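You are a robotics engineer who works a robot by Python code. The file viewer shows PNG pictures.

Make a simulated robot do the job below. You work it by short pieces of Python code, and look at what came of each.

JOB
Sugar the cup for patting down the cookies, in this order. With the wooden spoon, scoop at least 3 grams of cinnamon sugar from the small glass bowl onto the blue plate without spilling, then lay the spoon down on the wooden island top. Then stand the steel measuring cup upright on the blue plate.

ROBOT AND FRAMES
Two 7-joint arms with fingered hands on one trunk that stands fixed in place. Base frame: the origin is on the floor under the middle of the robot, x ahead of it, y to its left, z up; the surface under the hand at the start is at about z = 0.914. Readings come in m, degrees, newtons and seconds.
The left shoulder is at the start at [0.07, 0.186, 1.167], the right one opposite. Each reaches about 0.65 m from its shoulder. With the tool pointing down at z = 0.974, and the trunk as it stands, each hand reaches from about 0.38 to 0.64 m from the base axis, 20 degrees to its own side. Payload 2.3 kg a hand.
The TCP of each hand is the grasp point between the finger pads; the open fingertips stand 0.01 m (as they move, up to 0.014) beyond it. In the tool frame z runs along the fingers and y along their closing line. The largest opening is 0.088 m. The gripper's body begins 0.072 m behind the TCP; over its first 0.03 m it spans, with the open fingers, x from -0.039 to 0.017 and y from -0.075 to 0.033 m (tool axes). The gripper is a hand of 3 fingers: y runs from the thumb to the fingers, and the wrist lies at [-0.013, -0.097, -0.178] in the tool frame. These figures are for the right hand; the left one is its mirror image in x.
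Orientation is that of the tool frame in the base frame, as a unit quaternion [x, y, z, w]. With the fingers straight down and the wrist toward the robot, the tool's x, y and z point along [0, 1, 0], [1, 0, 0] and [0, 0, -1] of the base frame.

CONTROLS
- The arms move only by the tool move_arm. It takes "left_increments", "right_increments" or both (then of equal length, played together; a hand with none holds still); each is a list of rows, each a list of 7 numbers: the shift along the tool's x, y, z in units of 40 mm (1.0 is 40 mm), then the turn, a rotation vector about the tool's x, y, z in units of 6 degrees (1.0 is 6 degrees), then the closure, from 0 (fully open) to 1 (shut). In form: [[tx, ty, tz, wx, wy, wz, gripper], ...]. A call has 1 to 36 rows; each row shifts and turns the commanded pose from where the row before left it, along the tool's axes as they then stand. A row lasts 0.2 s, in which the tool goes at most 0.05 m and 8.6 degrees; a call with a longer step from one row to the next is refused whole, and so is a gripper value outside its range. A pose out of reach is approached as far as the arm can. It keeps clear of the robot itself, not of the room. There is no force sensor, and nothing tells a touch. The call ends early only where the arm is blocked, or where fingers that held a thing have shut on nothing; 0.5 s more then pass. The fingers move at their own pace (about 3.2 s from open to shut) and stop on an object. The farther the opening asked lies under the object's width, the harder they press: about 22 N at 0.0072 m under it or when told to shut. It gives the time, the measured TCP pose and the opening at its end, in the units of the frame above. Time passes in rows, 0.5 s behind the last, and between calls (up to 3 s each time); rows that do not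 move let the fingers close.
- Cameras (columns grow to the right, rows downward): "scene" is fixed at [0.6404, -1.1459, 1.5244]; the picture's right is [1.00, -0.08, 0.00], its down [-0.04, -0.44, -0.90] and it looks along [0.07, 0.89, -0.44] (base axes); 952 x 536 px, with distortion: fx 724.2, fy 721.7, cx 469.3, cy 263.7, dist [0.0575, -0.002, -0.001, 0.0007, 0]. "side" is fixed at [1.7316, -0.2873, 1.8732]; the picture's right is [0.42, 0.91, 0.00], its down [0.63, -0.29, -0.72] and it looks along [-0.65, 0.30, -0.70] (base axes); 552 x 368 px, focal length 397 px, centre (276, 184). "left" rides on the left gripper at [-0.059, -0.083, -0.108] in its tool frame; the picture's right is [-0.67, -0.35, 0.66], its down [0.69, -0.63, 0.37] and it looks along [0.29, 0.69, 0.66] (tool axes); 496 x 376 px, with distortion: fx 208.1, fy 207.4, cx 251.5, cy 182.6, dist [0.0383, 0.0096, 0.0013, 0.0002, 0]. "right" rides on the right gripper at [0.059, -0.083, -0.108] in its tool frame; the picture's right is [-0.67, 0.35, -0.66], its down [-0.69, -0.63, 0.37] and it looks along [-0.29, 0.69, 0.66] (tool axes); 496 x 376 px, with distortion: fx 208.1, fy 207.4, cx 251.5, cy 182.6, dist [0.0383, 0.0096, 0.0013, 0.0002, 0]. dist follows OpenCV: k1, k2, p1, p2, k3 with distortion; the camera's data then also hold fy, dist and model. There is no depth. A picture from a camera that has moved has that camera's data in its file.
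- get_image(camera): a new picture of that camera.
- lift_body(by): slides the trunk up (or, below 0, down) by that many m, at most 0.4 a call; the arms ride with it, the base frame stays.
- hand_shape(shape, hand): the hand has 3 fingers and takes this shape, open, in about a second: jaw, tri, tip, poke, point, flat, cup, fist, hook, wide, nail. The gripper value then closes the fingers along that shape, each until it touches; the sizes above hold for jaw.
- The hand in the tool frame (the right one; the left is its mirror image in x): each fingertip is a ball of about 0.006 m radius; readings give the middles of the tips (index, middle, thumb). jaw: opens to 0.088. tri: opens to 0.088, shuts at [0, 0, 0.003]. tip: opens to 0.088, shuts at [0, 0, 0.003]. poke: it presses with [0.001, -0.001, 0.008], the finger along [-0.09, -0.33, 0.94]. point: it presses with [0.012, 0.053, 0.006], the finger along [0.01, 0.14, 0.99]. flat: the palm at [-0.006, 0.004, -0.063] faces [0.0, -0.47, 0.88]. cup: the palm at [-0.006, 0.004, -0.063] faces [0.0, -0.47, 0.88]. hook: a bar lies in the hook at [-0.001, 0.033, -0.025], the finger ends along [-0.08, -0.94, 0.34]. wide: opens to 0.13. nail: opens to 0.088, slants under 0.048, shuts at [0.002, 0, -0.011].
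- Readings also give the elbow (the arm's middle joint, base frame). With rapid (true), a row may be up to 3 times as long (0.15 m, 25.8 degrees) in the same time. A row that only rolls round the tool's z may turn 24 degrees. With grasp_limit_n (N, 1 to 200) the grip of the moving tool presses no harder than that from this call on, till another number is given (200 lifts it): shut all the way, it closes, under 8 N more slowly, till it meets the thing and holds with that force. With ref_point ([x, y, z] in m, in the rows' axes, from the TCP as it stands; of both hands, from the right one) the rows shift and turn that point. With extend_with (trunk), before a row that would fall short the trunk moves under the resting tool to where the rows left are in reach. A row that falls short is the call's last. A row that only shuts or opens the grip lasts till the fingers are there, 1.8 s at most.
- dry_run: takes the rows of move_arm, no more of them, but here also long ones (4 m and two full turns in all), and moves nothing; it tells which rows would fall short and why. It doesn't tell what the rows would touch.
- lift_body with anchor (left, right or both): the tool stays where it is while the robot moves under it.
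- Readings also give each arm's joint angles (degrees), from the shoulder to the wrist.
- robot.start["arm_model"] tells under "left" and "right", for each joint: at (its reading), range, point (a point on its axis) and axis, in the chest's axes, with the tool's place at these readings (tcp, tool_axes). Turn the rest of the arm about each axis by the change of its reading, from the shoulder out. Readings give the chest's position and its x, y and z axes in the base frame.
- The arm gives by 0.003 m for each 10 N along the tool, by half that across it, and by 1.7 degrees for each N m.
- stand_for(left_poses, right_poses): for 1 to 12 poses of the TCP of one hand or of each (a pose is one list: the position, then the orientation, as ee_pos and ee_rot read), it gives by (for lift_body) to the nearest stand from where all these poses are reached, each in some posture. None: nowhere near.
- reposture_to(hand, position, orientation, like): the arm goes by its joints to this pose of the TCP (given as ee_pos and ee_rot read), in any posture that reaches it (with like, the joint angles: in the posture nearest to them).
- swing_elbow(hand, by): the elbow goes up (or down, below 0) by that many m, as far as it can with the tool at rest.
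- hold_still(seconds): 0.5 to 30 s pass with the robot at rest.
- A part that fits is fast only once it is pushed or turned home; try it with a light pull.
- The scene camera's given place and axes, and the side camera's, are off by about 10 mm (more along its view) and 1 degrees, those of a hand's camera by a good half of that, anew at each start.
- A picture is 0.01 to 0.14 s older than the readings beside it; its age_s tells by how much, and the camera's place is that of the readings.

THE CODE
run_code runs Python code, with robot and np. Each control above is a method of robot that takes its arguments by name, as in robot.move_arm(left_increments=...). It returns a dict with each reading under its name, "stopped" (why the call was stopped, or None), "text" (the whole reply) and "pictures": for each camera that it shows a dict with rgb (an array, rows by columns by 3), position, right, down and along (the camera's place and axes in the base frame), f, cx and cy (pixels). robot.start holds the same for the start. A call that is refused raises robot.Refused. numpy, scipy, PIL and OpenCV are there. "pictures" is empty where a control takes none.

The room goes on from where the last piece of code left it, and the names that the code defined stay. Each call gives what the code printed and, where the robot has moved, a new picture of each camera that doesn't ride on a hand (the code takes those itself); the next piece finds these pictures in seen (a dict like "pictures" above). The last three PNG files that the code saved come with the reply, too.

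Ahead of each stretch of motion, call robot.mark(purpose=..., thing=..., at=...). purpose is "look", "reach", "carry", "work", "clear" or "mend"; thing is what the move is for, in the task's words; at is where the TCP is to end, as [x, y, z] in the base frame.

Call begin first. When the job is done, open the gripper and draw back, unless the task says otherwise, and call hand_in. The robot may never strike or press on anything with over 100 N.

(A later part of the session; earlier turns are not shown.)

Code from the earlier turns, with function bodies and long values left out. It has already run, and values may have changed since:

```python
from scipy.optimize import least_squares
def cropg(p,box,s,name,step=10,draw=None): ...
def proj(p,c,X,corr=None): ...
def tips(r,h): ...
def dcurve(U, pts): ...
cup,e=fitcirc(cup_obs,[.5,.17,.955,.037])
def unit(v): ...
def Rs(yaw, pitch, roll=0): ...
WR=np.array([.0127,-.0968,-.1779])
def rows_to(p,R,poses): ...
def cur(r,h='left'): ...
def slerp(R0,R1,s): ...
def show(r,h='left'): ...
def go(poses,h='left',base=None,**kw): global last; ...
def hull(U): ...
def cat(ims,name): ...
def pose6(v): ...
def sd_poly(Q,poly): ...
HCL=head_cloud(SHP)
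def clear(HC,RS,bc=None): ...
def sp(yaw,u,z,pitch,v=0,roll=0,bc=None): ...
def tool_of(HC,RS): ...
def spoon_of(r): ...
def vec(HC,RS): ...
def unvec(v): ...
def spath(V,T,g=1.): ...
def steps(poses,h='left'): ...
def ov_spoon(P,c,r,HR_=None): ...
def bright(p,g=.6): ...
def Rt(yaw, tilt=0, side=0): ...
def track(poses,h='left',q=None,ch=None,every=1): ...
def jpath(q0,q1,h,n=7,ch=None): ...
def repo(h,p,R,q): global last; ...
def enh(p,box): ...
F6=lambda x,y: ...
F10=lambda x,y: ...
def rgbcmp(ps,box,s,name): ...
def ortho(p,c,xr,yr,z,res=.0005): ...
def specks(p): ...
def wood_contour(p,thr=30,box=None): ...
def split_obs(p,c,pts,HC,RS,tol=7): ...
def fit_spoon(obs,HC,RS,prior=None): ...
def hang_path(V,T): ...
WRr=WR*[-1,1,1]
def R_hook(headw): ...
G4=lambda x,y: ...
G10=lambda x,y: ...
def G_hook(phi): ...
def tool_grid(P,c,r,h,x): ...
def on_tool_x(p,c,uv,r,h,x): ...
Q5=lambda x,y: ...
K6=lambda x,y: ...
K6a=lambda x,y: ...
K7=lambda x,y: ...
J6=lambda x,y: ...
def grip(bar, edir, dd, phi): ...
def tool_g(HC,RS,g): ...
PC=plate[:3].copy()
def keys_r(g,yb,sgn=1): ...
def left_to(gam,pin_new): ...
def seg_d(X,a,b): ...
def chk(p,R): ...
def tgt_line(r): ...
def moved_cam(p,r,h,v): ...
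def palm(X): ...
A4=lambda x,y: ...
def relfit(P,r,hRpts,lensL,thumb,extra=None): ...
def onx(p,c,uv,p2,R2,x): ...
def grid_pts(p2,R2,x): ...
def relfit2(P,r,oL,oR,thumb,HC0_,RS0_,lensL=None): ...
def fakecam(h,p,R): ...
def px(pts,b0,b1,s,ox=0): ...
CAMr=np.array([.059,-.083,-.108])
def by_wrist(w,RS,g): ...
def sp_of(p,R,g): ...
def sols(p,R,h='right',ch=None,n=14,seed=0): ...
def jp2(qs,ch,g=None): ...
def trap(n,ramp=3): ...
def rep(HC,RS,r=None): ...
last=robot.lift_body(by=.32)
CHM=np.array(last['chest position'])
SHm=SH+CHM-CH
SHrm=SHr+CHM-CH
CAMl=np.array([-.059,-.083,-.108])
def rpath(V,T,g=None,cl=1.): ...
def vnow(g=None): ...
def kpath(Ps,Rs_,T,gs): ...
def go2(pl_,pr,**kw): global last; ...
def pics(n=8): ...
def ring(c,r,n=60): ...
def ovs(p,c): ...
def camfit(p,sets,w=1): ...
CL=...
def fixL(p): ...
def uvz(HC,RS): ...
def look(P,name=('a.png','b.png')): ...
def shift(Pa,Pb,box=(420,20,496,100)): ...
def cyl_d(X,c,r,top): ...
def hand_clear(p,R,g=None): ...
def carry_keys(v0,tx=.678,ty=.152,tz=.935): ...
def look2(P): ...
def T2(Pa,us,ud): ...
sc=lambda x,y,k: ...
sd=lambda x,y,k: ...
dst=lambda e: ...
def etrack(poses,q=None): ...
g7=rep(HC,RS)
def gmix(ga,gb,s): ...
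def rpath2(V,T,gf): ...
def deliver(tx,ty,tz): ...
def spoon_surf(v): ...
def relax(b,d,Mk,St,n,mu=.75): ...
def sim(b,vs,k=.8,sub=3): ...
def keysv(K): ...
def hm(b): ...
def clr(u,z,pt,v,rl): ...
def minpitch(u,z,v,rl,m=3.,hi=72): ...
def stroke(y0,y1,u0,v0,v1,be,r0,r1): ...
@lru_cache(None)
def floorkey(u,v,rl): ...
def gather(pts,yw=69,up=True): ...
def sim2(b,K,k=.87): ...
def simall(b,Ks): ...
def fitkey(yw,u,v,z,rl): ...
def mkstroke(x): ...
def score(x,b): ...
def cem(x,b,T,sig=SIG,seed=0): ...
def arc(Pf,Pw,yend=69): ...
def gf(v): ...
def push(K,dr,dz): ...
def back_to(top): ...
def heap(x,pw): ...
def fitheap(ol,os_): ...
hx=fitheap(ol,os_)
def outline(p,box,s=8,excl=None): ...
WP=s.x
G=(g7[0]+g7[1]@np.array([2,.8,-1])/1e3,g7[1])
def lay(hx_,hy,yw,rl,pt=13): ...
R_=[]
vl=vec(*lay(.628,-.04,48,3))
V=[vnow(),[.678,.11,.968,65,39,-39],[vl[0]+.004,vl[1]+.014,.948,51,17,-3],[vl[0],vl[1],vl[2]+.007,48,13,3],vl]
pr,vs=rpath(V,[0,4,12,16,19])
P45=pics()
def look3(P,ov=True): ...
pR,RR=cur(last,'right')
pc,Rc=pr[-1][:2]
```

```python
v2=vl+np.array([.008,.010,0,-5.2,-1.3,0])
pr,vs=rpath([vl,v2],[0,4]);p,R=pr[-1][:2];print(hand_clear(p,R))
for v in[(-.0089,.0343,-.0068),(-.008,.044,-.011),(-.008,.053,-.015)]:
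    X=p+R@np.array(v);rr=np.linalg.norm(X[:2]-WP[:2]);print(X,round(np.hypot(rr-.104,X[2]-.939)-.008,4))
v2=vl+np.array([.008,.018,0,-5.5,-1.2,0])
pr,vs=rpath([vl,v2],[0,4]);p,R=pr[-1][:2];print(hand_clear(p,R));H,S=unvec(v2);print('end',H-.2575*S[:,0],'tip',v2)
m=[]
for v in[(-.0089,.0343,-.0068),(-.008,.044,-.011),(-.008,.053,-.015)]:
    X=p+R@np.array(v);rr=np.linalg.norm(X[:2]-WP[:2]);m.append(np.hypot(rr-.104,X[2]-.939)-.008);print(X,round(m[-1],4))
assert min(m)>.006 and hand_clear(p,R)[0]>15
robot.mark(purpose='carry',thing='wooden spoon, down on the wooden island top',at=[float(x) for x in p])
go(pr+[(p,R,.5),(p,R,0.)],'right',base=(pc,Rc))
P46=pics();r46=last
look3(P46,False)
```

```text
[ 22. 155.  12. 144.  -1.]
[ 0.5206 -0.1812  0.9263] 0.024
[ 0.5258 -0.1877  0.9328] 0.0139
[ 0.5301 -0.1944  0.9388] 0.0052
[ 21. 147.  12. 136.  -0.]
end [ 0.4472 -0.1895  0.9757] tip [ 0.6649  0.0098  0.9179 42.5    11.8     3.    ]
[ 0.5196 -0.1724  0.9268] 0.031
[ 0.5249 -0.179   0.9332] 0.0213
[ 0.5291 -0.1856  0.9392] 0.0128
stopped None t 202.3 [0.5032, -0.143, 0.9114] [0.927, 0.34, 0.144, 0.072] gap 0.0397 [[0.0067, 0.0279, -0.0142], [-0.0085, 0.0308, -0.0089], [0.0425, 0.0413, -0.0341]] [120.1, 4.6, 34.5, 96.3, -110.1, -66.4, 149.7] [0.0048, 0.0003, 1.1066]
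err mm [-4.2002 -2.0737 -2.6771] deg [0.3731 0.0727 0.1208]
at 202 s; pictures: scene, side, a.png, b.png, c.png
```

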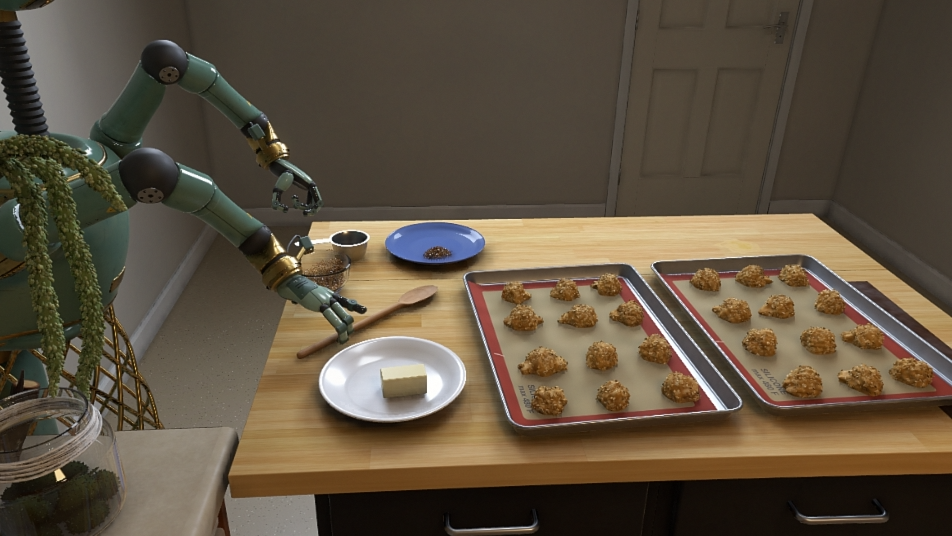

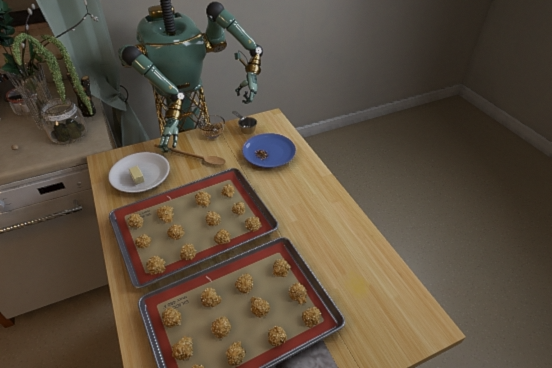

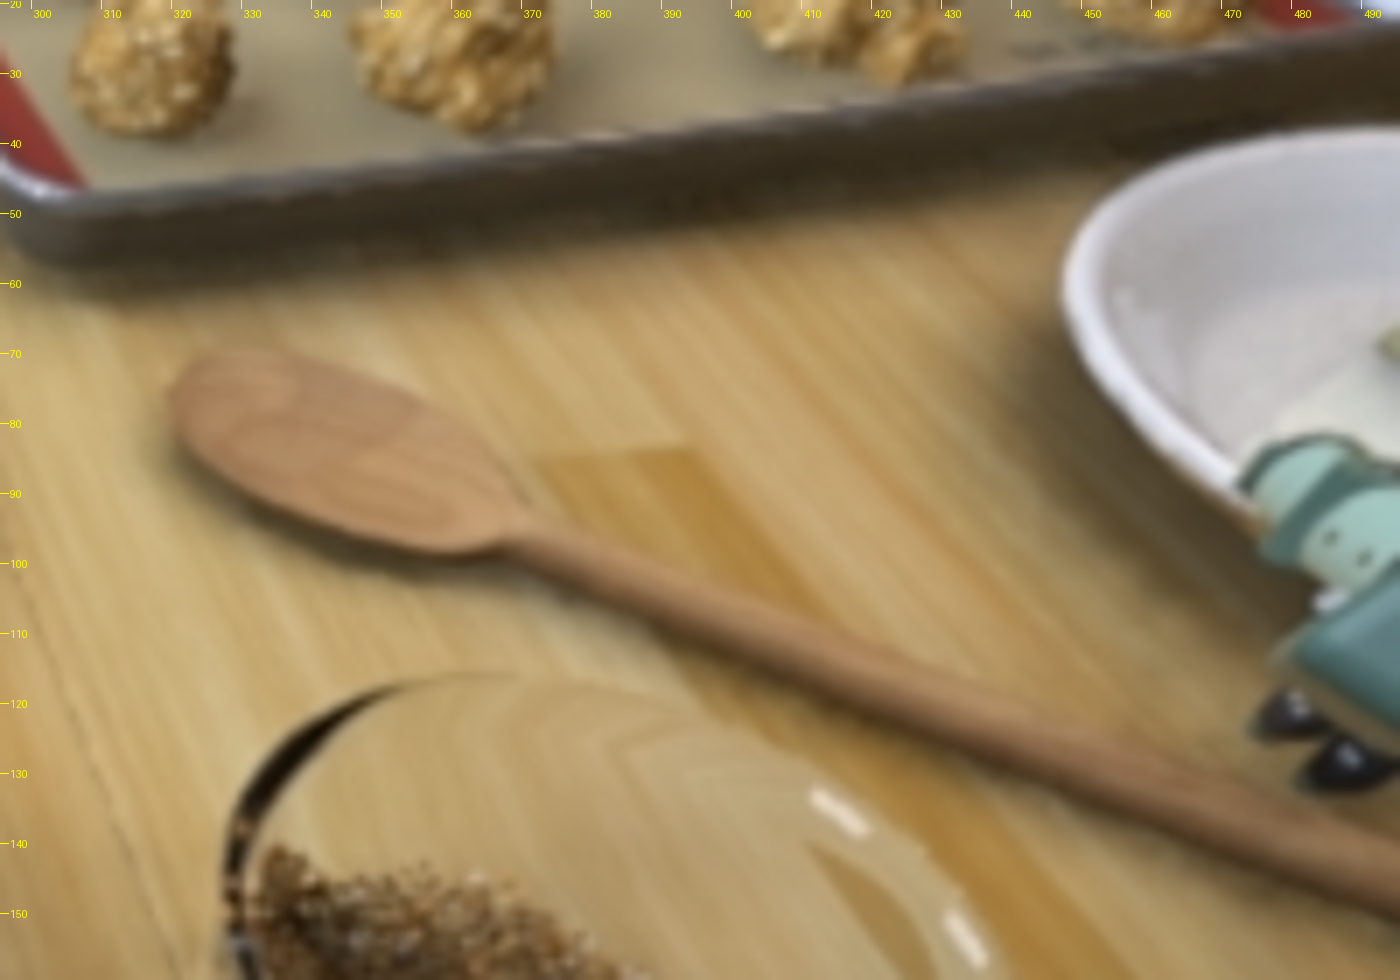

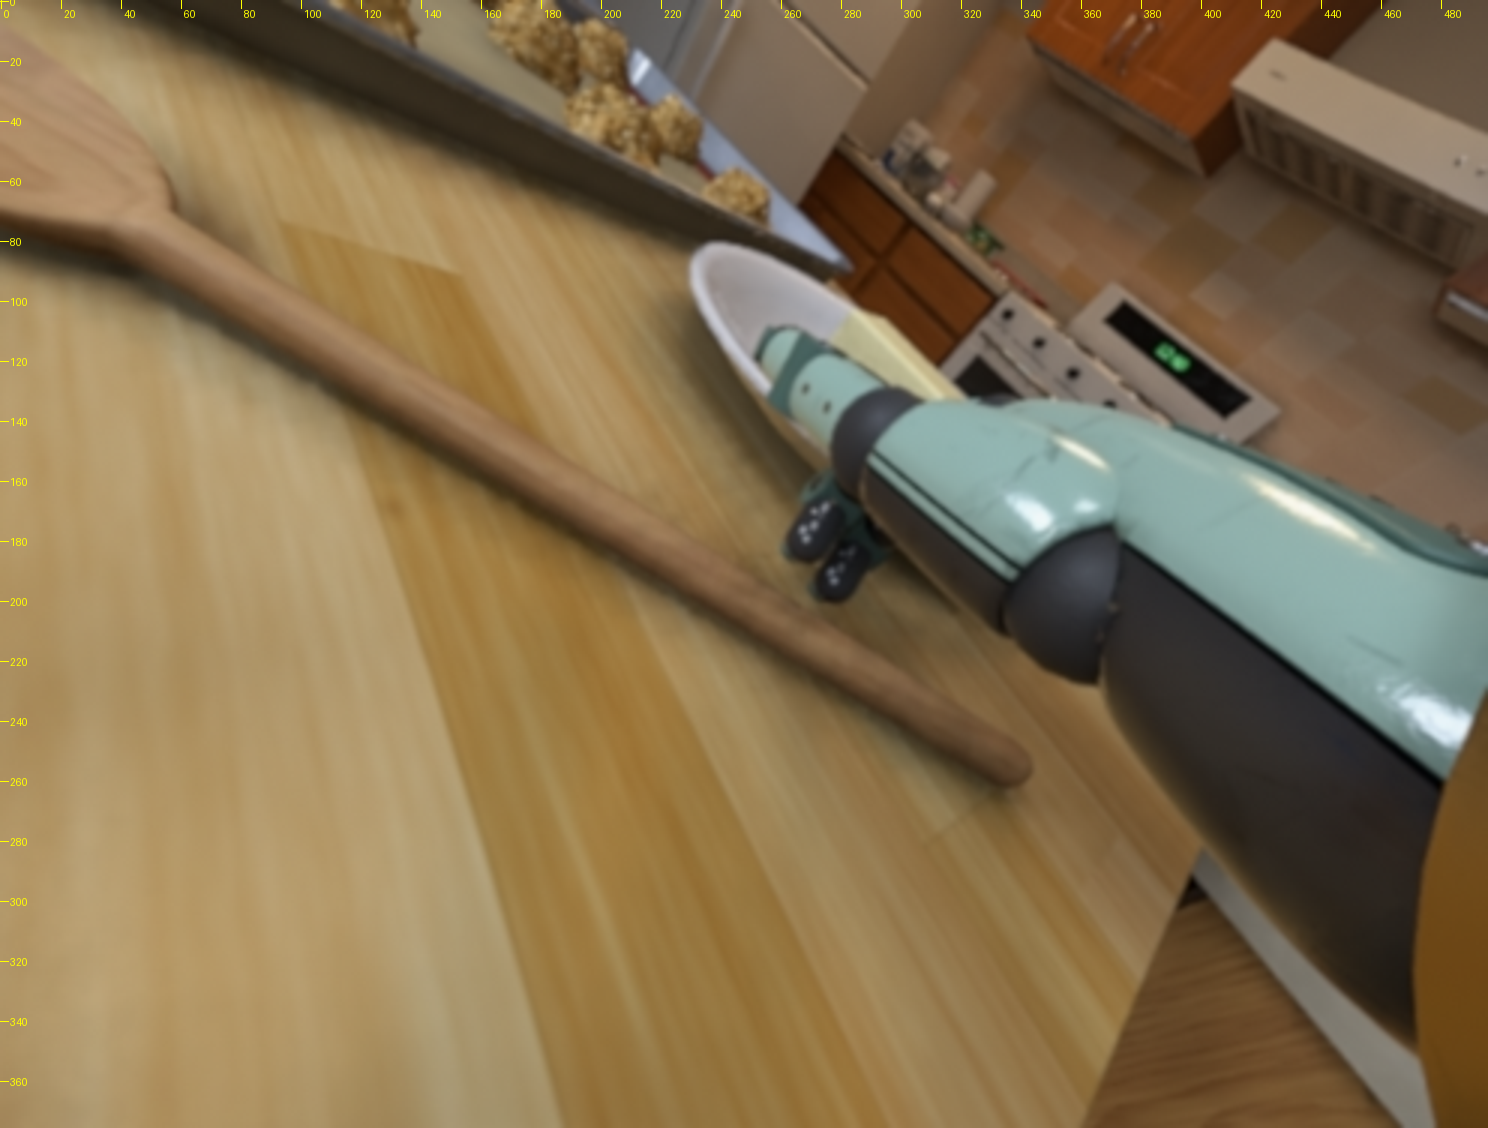

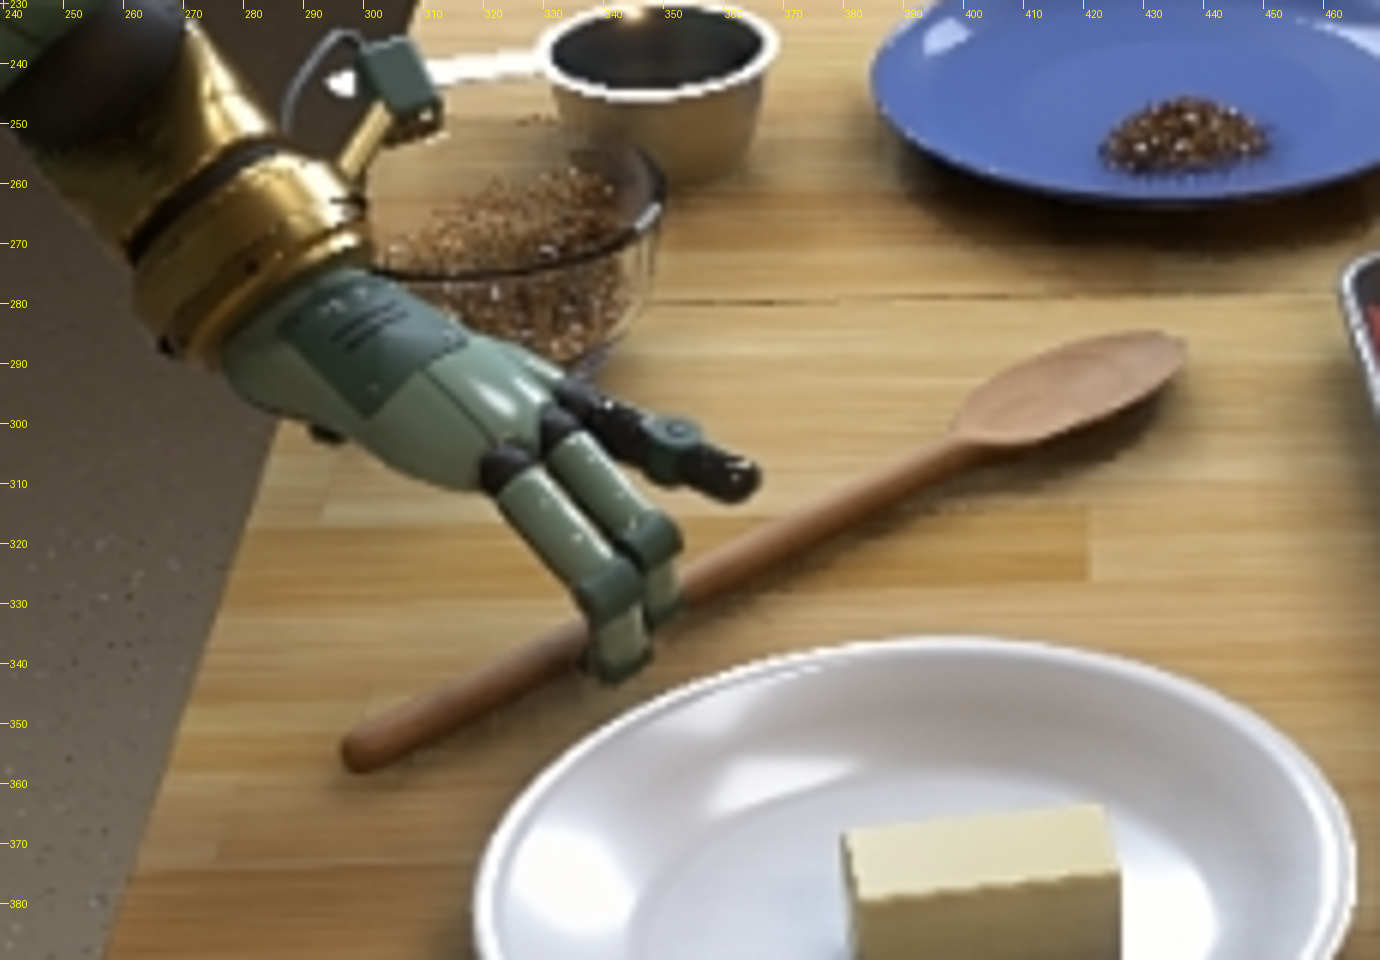

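```python
RG=Rt(75,0,-45);fw=unit(RG[:,2]*[1,1,0]);PG=np.array([cup[0],cup[1],.940])+.006*fw
CT=np.array([.660,.199]);RP=Rt(56,0,-45);fw2=unit(RP[:,2]*[1,1,0]);PP=np.array([*CT,.9475])+.006*fw2
print(PG,PP,np.linalg.norm(PP+RP@WR-SHm))
pL,RL=cur(last,'left');pR,RR=cur(last,'right')
PRE=PG+[0,0,.036]-.012*fw
pl_=kpath([pL,np.array([.455,.165,1.003]),PRE],[RL,slerp(RL,RG,.55),RG],[0,7,15],[.1,.17,.2])
prr=kpath([pR,pR+[0,0,.06],pR+[-.05,-.01,.15]],[RR]*3,[0,5,12],[0,0,0]);prr+=[prr[-1]]*3
print(steps(pl_,'left'),steps(prr,'right'));etrack(prr)
seq=pl_+[(PG,RG,.2),(PG+[0,0,.04],RG,.2),((PG+PP)/2+[0,0,.04],slerp(RG,RP,.5),.2),(PP+[0,0,.03],RP,.2),(PP,RP,.2)]
track(seq[2::3]+seq[-4:],'left',ch=CHM)
print(robot.dry_run(left_increments=rows_to(pL,RL,seq),right_increments=rows_to(pR,RR,prr+[prr[-1]]*5))['text'])
print('cams',min(np.linalg.norm(a[0]+a[1]@c1-b[0]-b[1]@c2) for a,b in zip(pl_,prr) for c1 in(CAMl,WR) for c2 in(CAMr,WRr)))
print('wide tips now',pL+RL@[0,.074,-.011],pL+RL@[0,-.072,-.011], 'lowest tip on the way',min((p+R@np.array(v))[2] for p,R,_ in pl_ for v in([.009,.065,-.005],[0,-.065,-.005])))
```

```text
[0.5088 0.1574 0.94  ] [0.665  0.1956 0.9475] 0.43128290511057077
(array([ 2.2,  5.8,  8.3,  9.7, 10.1,  9.3,  7.5,  6.7,  7.7,  8.3,  8.4,  7.7,  6.4,  4.4,  1.6]), array([1.5, 3.9, 5.7, 6.6, 6.9, 6.4, 5.2, 4.6, 4.9, 4.9, 4.7, 4.1, 3.3, 2.2, 0.8])) (array([ 4.3, 10.9, 14.8, 15.9, 14.2, 14.4, 17.9, 19.8, 19.4, 16.8, 11.8,  4.5,  0. ,  0. ,  0. ]), array([0., 0., 0., 0., 0., 0., 0., 0., 0., 0., 0., 0., 0., 0., 0.]))
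nearest stem 0.189 [148.  16.  44. 108. -92. -75. 130.] [ 0.2039 -0.2324  1.2871] max err 0.0 q4max 108.0 q5min -109.0
0 [148. -16. -31. 121. -82.  53. 128.] 0.0001 [0.4186 0.1664 0.9995] elbow [0.2049 0.1355 1.2855] wrist [0.3128 0.256  1.1477]
1 [153. -22. -20. 126. -58.  34. 128.] 0.0003 [0.4475 0.1654 1.0027] elbow [0.1871 0.1079 1.288 ] wrist [0.3072 0.2068 1.1434]
2 [154. -22.  -8. 124. -16.  18. 102.] 0.0013 [0.4686 0.1639 0.9988] elbow [0.1849 0.1035 1.2875] wrist [0.3148 0.1654 1.1312]
3 [148. -22.   2. 118.  53.  22.  47.] 0.002 [0.4882 0.1617 0.9845] elbow [0.2021 0.0999 1.2735] wrist [0.3299 0.1237 1.1054]
4 [143. -22.   5. 112.  73.  29.  32.] 0.0004 [0.4972 0.1605 0.976 ] elbow [0.2142 0.0985 1.2624] wrist [0.3417 0.1023 1.0925]
5 [130. -13.  -5.  85.  76.  16.  11.] 0.0007 [0.5869 0.1765 0.9838] elbow [0.2565 0.1362 1.2311] wrist [0.4234 0.1445 1.1   ]
6 [142. -22.   5. 108.  79.  29.  26.] 0.0003 [0.5088 0.1574 0.98  ] elbow [0.2173 0.0987 1.2596] wrist [0.3539 0.0986 1.0969]
7 [130. -12.  -4.  85.  77.  17.  10.] 0.0004 [0.5869 0.1765 0.9838] elbow [0.2568 0.1387 1.2316] wrist [0.4237 0.1443 1.1002]
8 [107.   9.  23.  43. 100.  23. -57.] 0.0024 [0.665  0.1956 0.9775] elbow [0.2937 0.2121 1.1523] wrist [0.4965 0.19   1.0927]
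9 [101.   8.  22.  38. 100.  21. -57.] 0.0001 [0.665  0.1956 0.9475] elbow [0.2976 0.2084 1.1295] wrist [0.4991 0.1907 1.0643]
every row is in reach
left fingertips at the last pose, as now bent (base frame): [[0.671, 0.215, 0.956], [0.636, 0.212, 0.971], [0.648, 0.183, 0.956]]
right fingertips at the last pose, as now bent (base frame): [[0.471, -0.17, 1.084], [0.463, -0.181, 1.077], [0.498, -0.156, 1.115]]
cams 0.15415183464851942
wide tips now [0.4726 0.1892 0.9836] [0.3361 0.16   1.0264] lowest tip on the way 0.9731715728752538
at 202 s; pictures: scene, side
```

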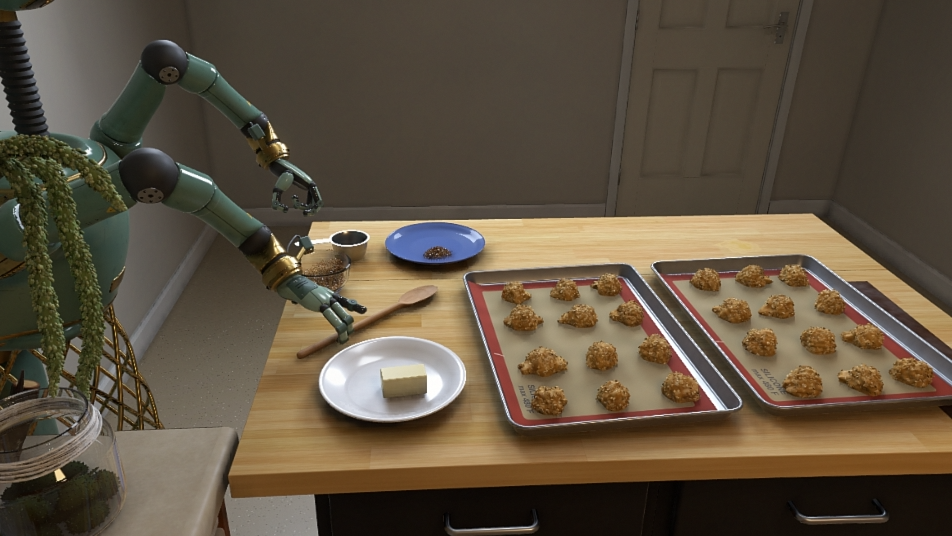

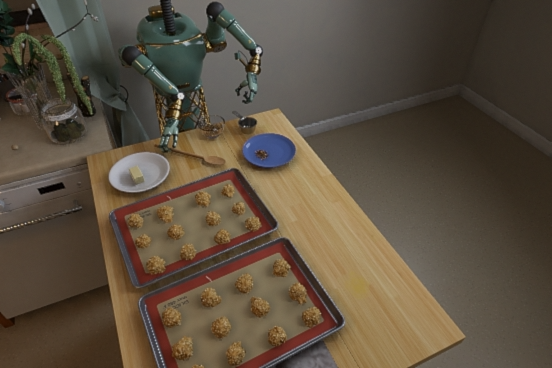

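```python
prr=kpath([pR,pR+[0,0,.06],pR+[-.05,-.01,.15]],[RR]*3,[0,4,9],[0,0,0])
robot.mark(purpose='clear',thing='wooden spoon',at=[float(x) for x in prr[-1][0]])
go(prr,'right');print(last['right_elbow'])
robot.mark(purpose='reach',thing='steel measuring cup',at=[float(x) for x in PG])
last=robot.hand_shape(shape='wide',hand='left');show(last,'left')
pL,RL=cur(last,'left')
pl_=kpath([pL,np.array([.455,.165,1.003]),PRE],[RL,Rt(46,-6,-37),RG],[0,8,16],[0.,.15,.2])
go(pl_,'left');print(last['left_elbow'])
P47=pics();r47=last
def look4(P):
    d=lambda c:ovs(P[c],c)+[(proj(P[c],c,tips(last,'left')),(255,0,0))]
    cropg(P['left'],(0,0,496,376),3,'a.png',step=20,draw=d('left'))
    cat([cropg(P['scene'],(280,170,500,305),5,None,step=10,draw=d('scene')),cropg(P['side'],(205,80,305,175),7,None,step=10,draw=d('side'))],'b.png')
look4(P47)
```

```text
stopped None t 204.5 [0.4522, -0.1528, 1.0631] [0.927, 0.34, 0.144, 0.071] gap 0.0397 [[0.0066, 0.0276, -0.0142], [-0.0085, 0.0308, -0.0089], [0.0425, 0.0413, -0.0341]] [149.1, 15.9, 43.9, 109.5, -91.1, -75.0, 130.6] [0.0043, -0.0006, 1.1074]
err mm [-1.   0.2  1.7] deg [0.1061 0.0389 0.0165]
[0.201, -0.2312, 1.292]
stopped None t 205.4 [0.4025, 0.1666, 0.9974] [0.544, 0.754, -0.323, 0.178] gap 0.1269 [[-0.0051, 0.0693, -0.0108], [0.0102, 0.0692, -0.0104], [0.0002, -0.069, -0.0108]] [146.8, -10.8, -33.4, 118.0, -92.8, 59.6, 125.7] [0.0046, -0.0005, 1.1074]
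stopped None t 210.9 [0.4975, 0.16, 0.9767] [0.122, 0.916, -0.049, 0.378] gap 0.106 [[-0.0054, 0.0577, -0.0033], [0.0087, 0.0584, -0.0012], [-0.0003, -0.0589, -0.0031]] [142.2, -10.4, 14.1, 113.4, 70.6, 42.2, 26.7] [0.0057, -0.0011, 1.1076]
err mm [ 0.2744 -0.494   0.7   ] deg [-0.0191  0.1703  0.1809]
[0.2239, 0.1396, 1.2713]
at 211 s; pictures: scene, side, a.png, b.png
```

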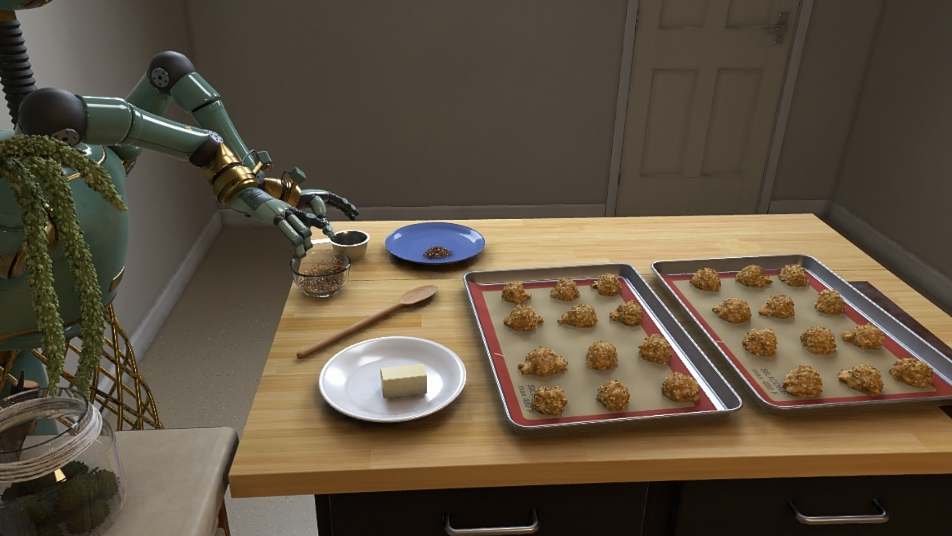

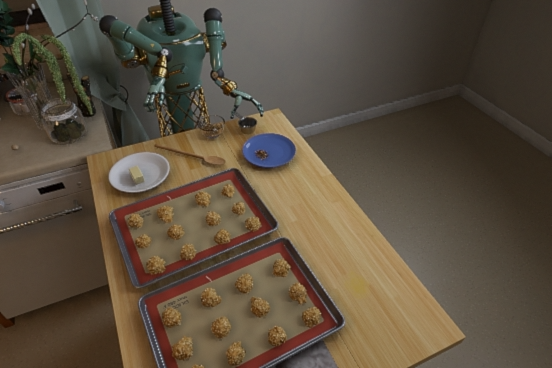

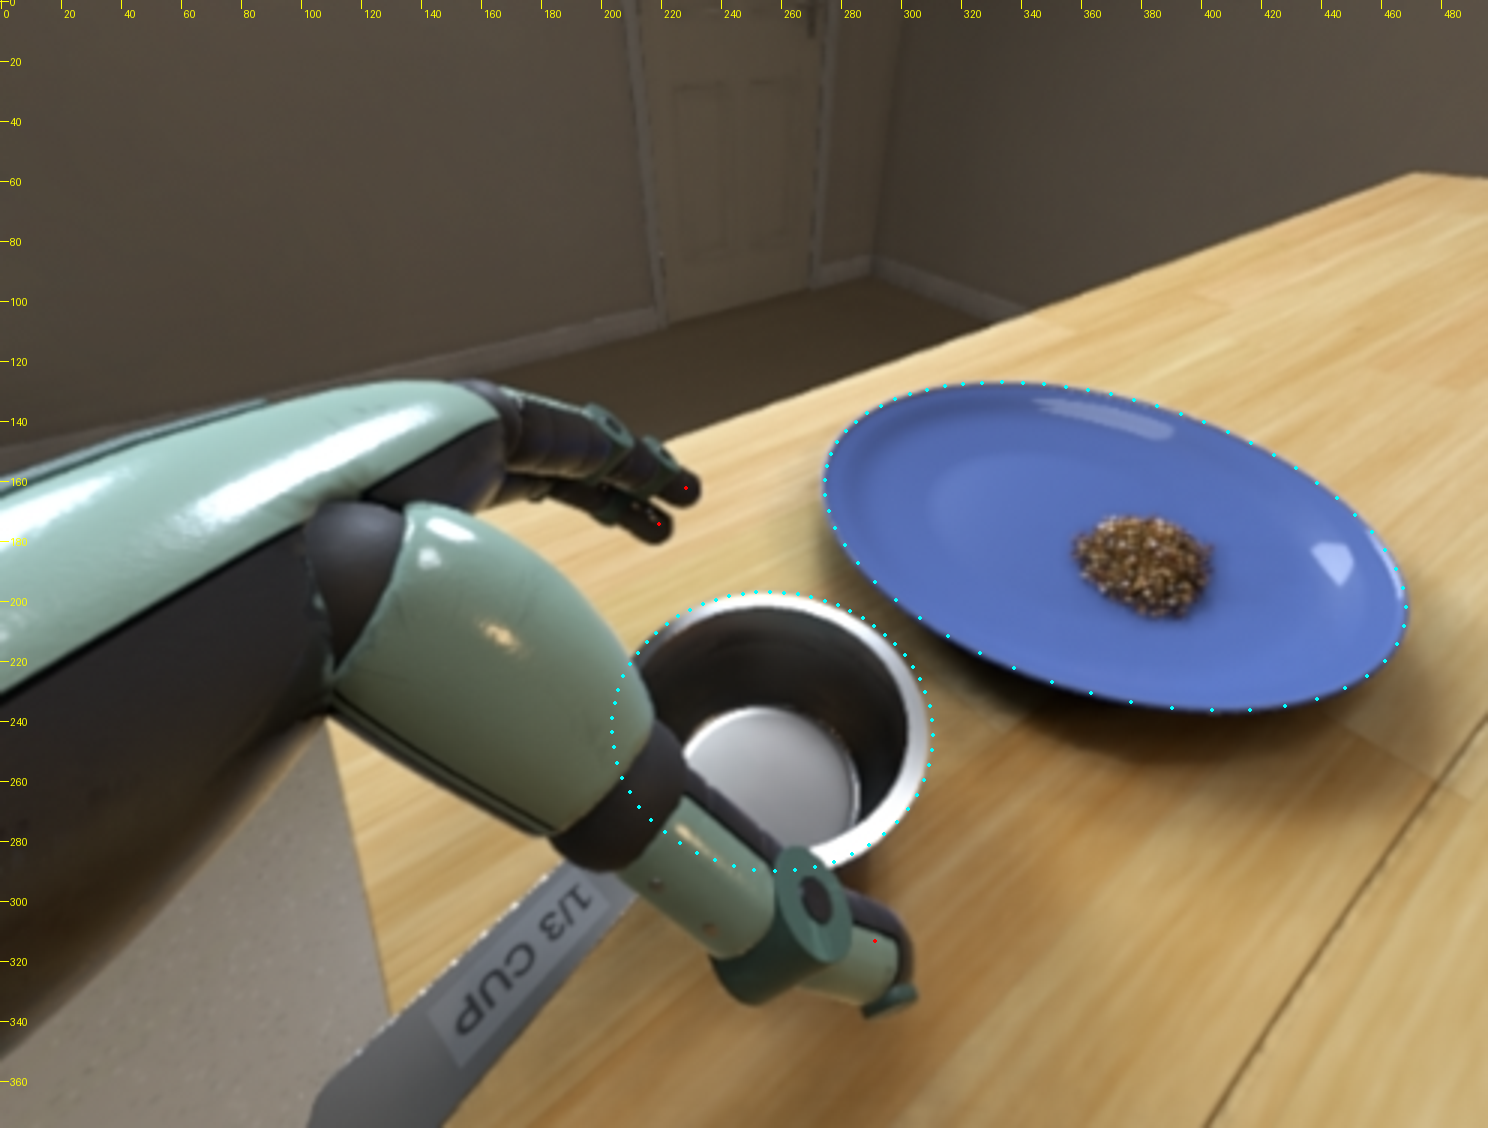

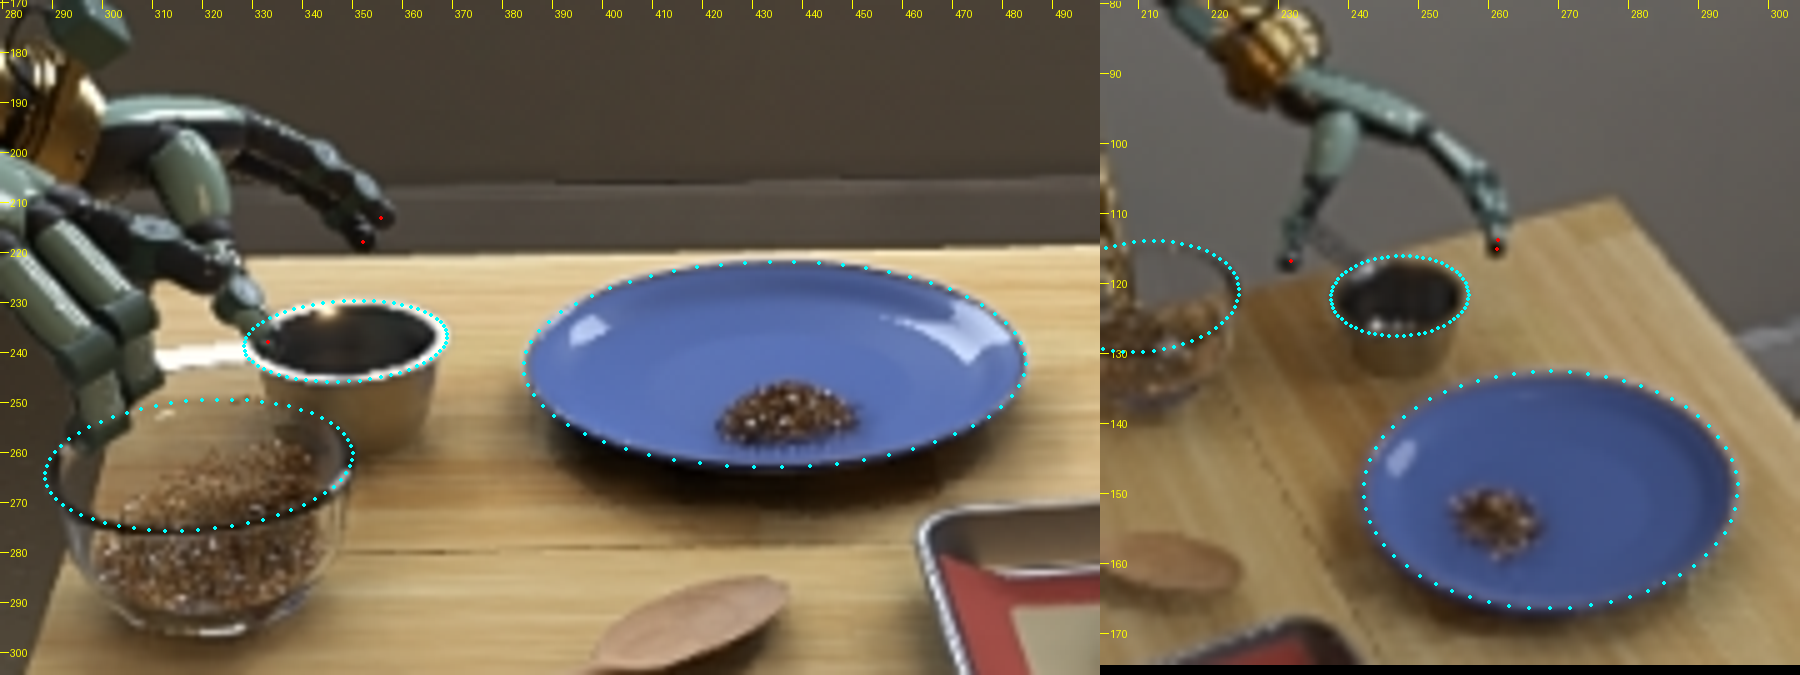

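```python
ol=outline(P47['left'],(345,160,415,215));os_=outline(P47['scene'],(415,238,458,261))
f=lambda x:np.r_[dcurve(hull(proj(P47['left'],'left',heap(x,1.5))),ol),dcurve(hull(proj(P47['scene'],'scene',heap(x,1.5))),os_),dcurve(hull(proj(CL,'left',heap(x,1.5))),outline(P46['left'],(212,58,258,95))),(x[6]-.9228)/.001]
hx=least_squares(f,hx,x_scale=[.001]*4+[.1,.001,.001]).x;print('heap',hx,'mL',np.pi*hx[2]*hx[3]*hx[5]*1.5/3.5*1e6)
PG[2]=.9415
pL,RL=cur(last,'left')
pl_=kpath([pL,PG],[RL,RG],[0,6],[.2,.28])+[(PG,RG,1.)]
go(pl_,'left',grasp_limit_n=10)
P48=pics();r48=last
look4(P48);print(last['text'][-300:])
```

```text
heap [0.6732 0.1471 0.0301 0.0222 0.3158 0.0163 0.9222] mL 14.640282086156816
stopped None t 215.3 [0.5085, 0.159, 0.9407] [0.123, 0.915, -0.048, 0.381] gap 0.0731 [[-0.0051, 0.0399, 0.004], [0.0089, 0.0366, 0.0026], [-0.0003, -0.0428, 0.0032]] [132.3, -9.9, 13.5, 108.0, 65.2, 45.6, 31.1] [0.0045, -0.0011, 1.1058]
err mm [-0.3167  1.6118 -0.8   ] deg [-0.1163 -0.1686  0.3603]
 109.3, -91.0, -75.1, 130.4]
right_elbow: [0.201, -0.2312, 1.292]
left joints allow a turn about the tool's z of: [230.0, -360.0]
trunk travel left (down, up): [-0.665, 0.175]
chest position: [0.0045, -0.0011, 1.1058]
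chest axes: [[1.0, -0.0001, -0.0041], [0.0001, 1.0, 0.001], [0.0041, -0.001, 1.0]]
at 215 s; pictures: scene, side, a.png, b.png
```

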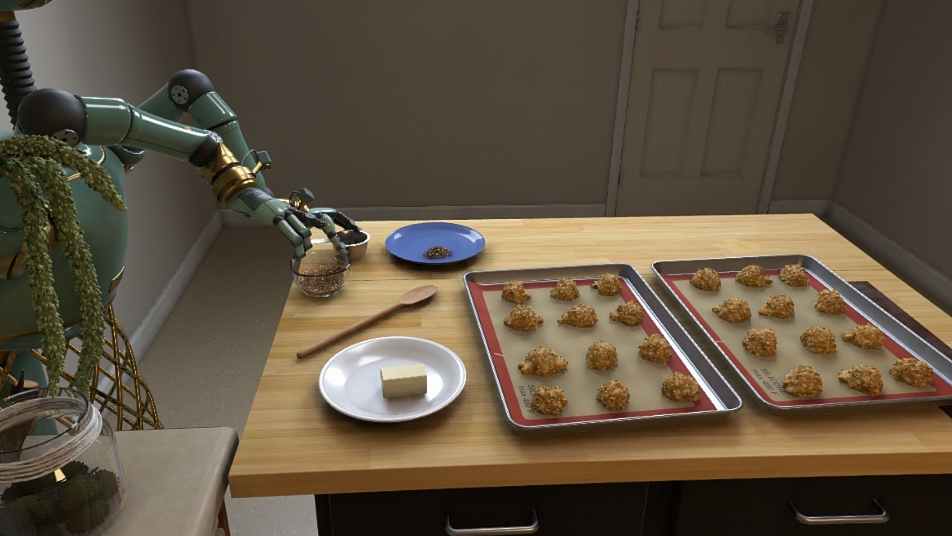

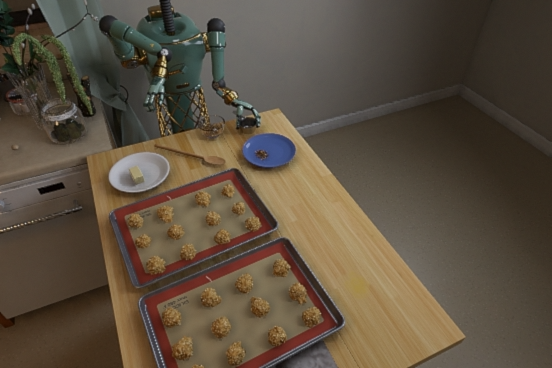

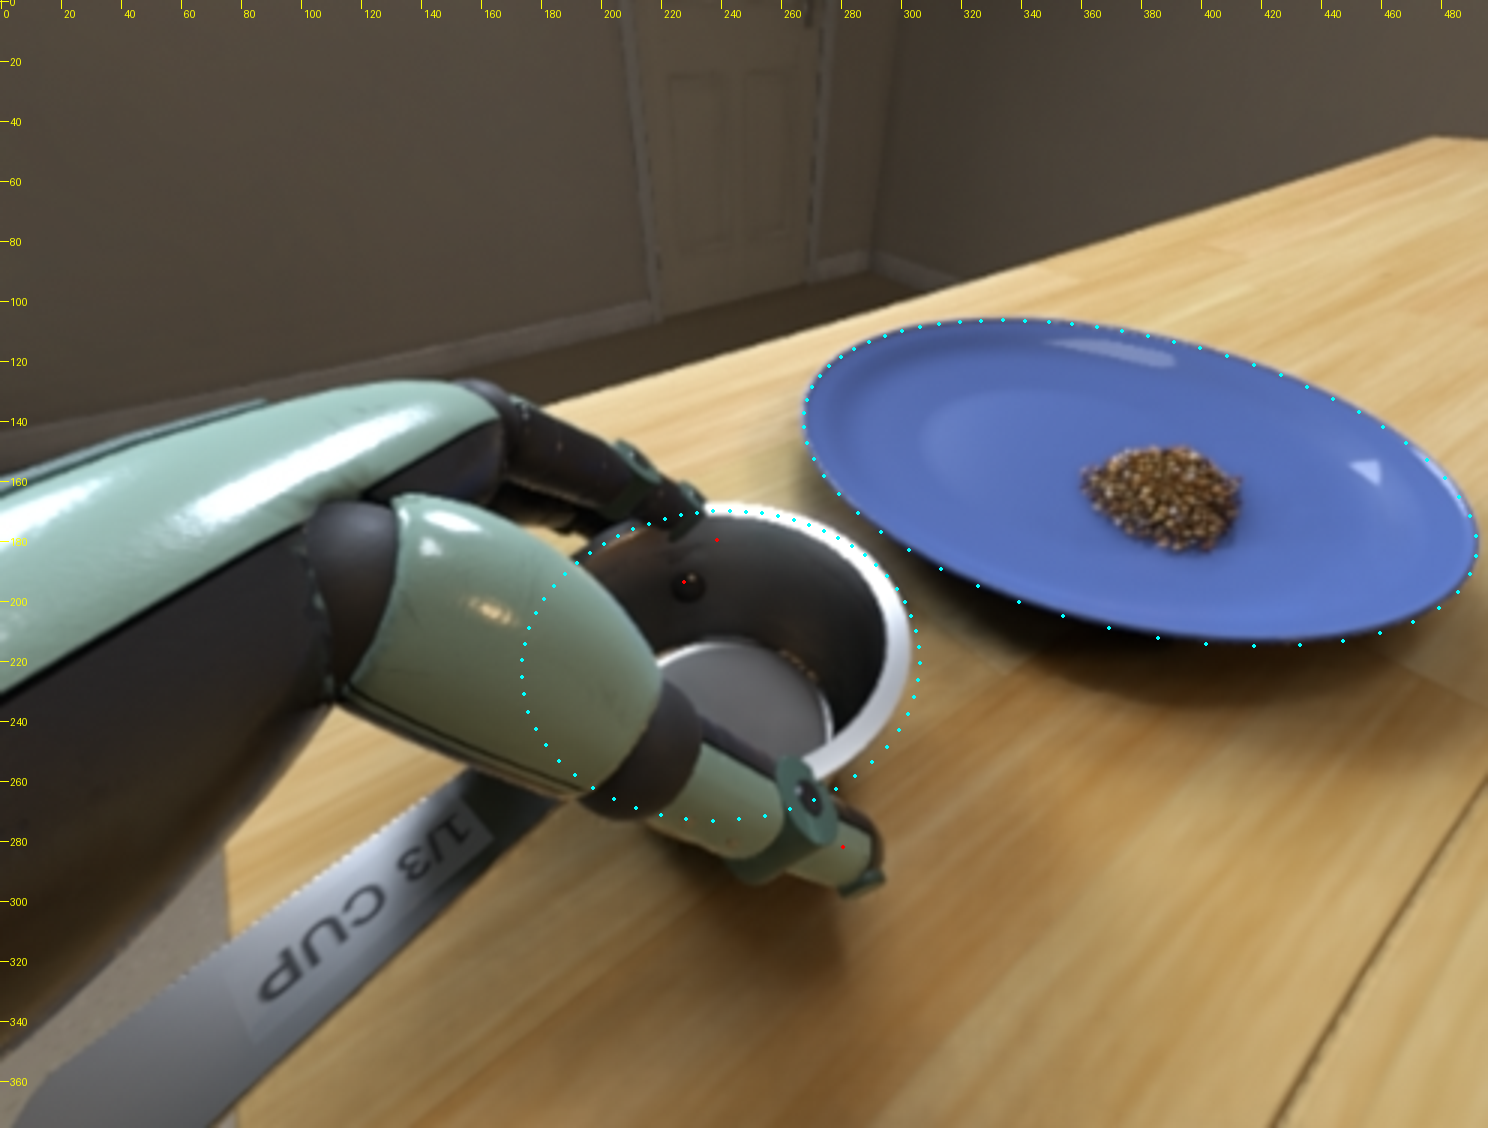

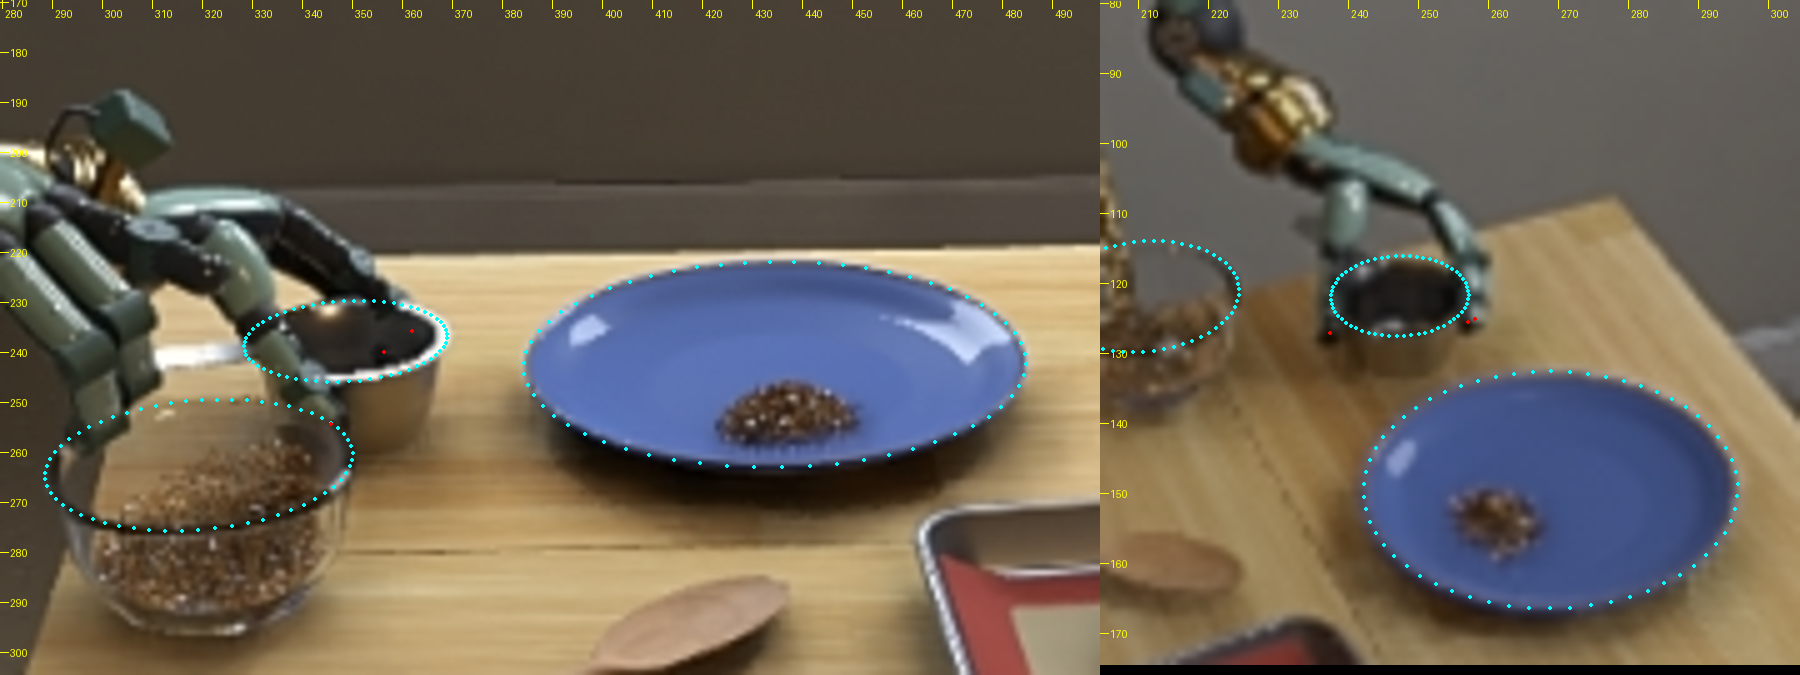

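```python
pL,RL=cur(last,'left');pG48,RG48=pL,RL
robot.mark(purpose='carry',thing='steel measuring cup, onto the blue plate',at=[float(x) for x in PP])
go(kpath([pL,pL+[.003,.001,.02]],[RL,RL],[0,4],[1,1]),'left',grasp_limit_n=10)
P49=pics();r49=last
cat([cropg(P['left'],(130,140,330,330),4,None,step=20) for P in(P48,P49)],'a.png')
cat([cropg(P['scene'],(300,195,385,270),9,None,step=10) for P in(P48,P49)],'b.png')
```

```text
stopped None t 216.5 [0.5115, 0.1595, 0.9593] [0.122, 0.916, -0.049, 0.379] gap 0.0731 [[-0.0051, 0.0399, 0.004], [0.0089, 0.0366, 0.0026], [-0.0003, -0.0428, 0.0032]] [136.5, -9.3, 14.1, 108.3, 69.1, 43.9, 26.2] [0.0039, 0.0, 1.1063]
err mm [ 0.  -0.5 -1.4] deg [ 0.0839  0.2338 -0.1736]
at 216 s; pictures: scene, side, a.png, b.png
```

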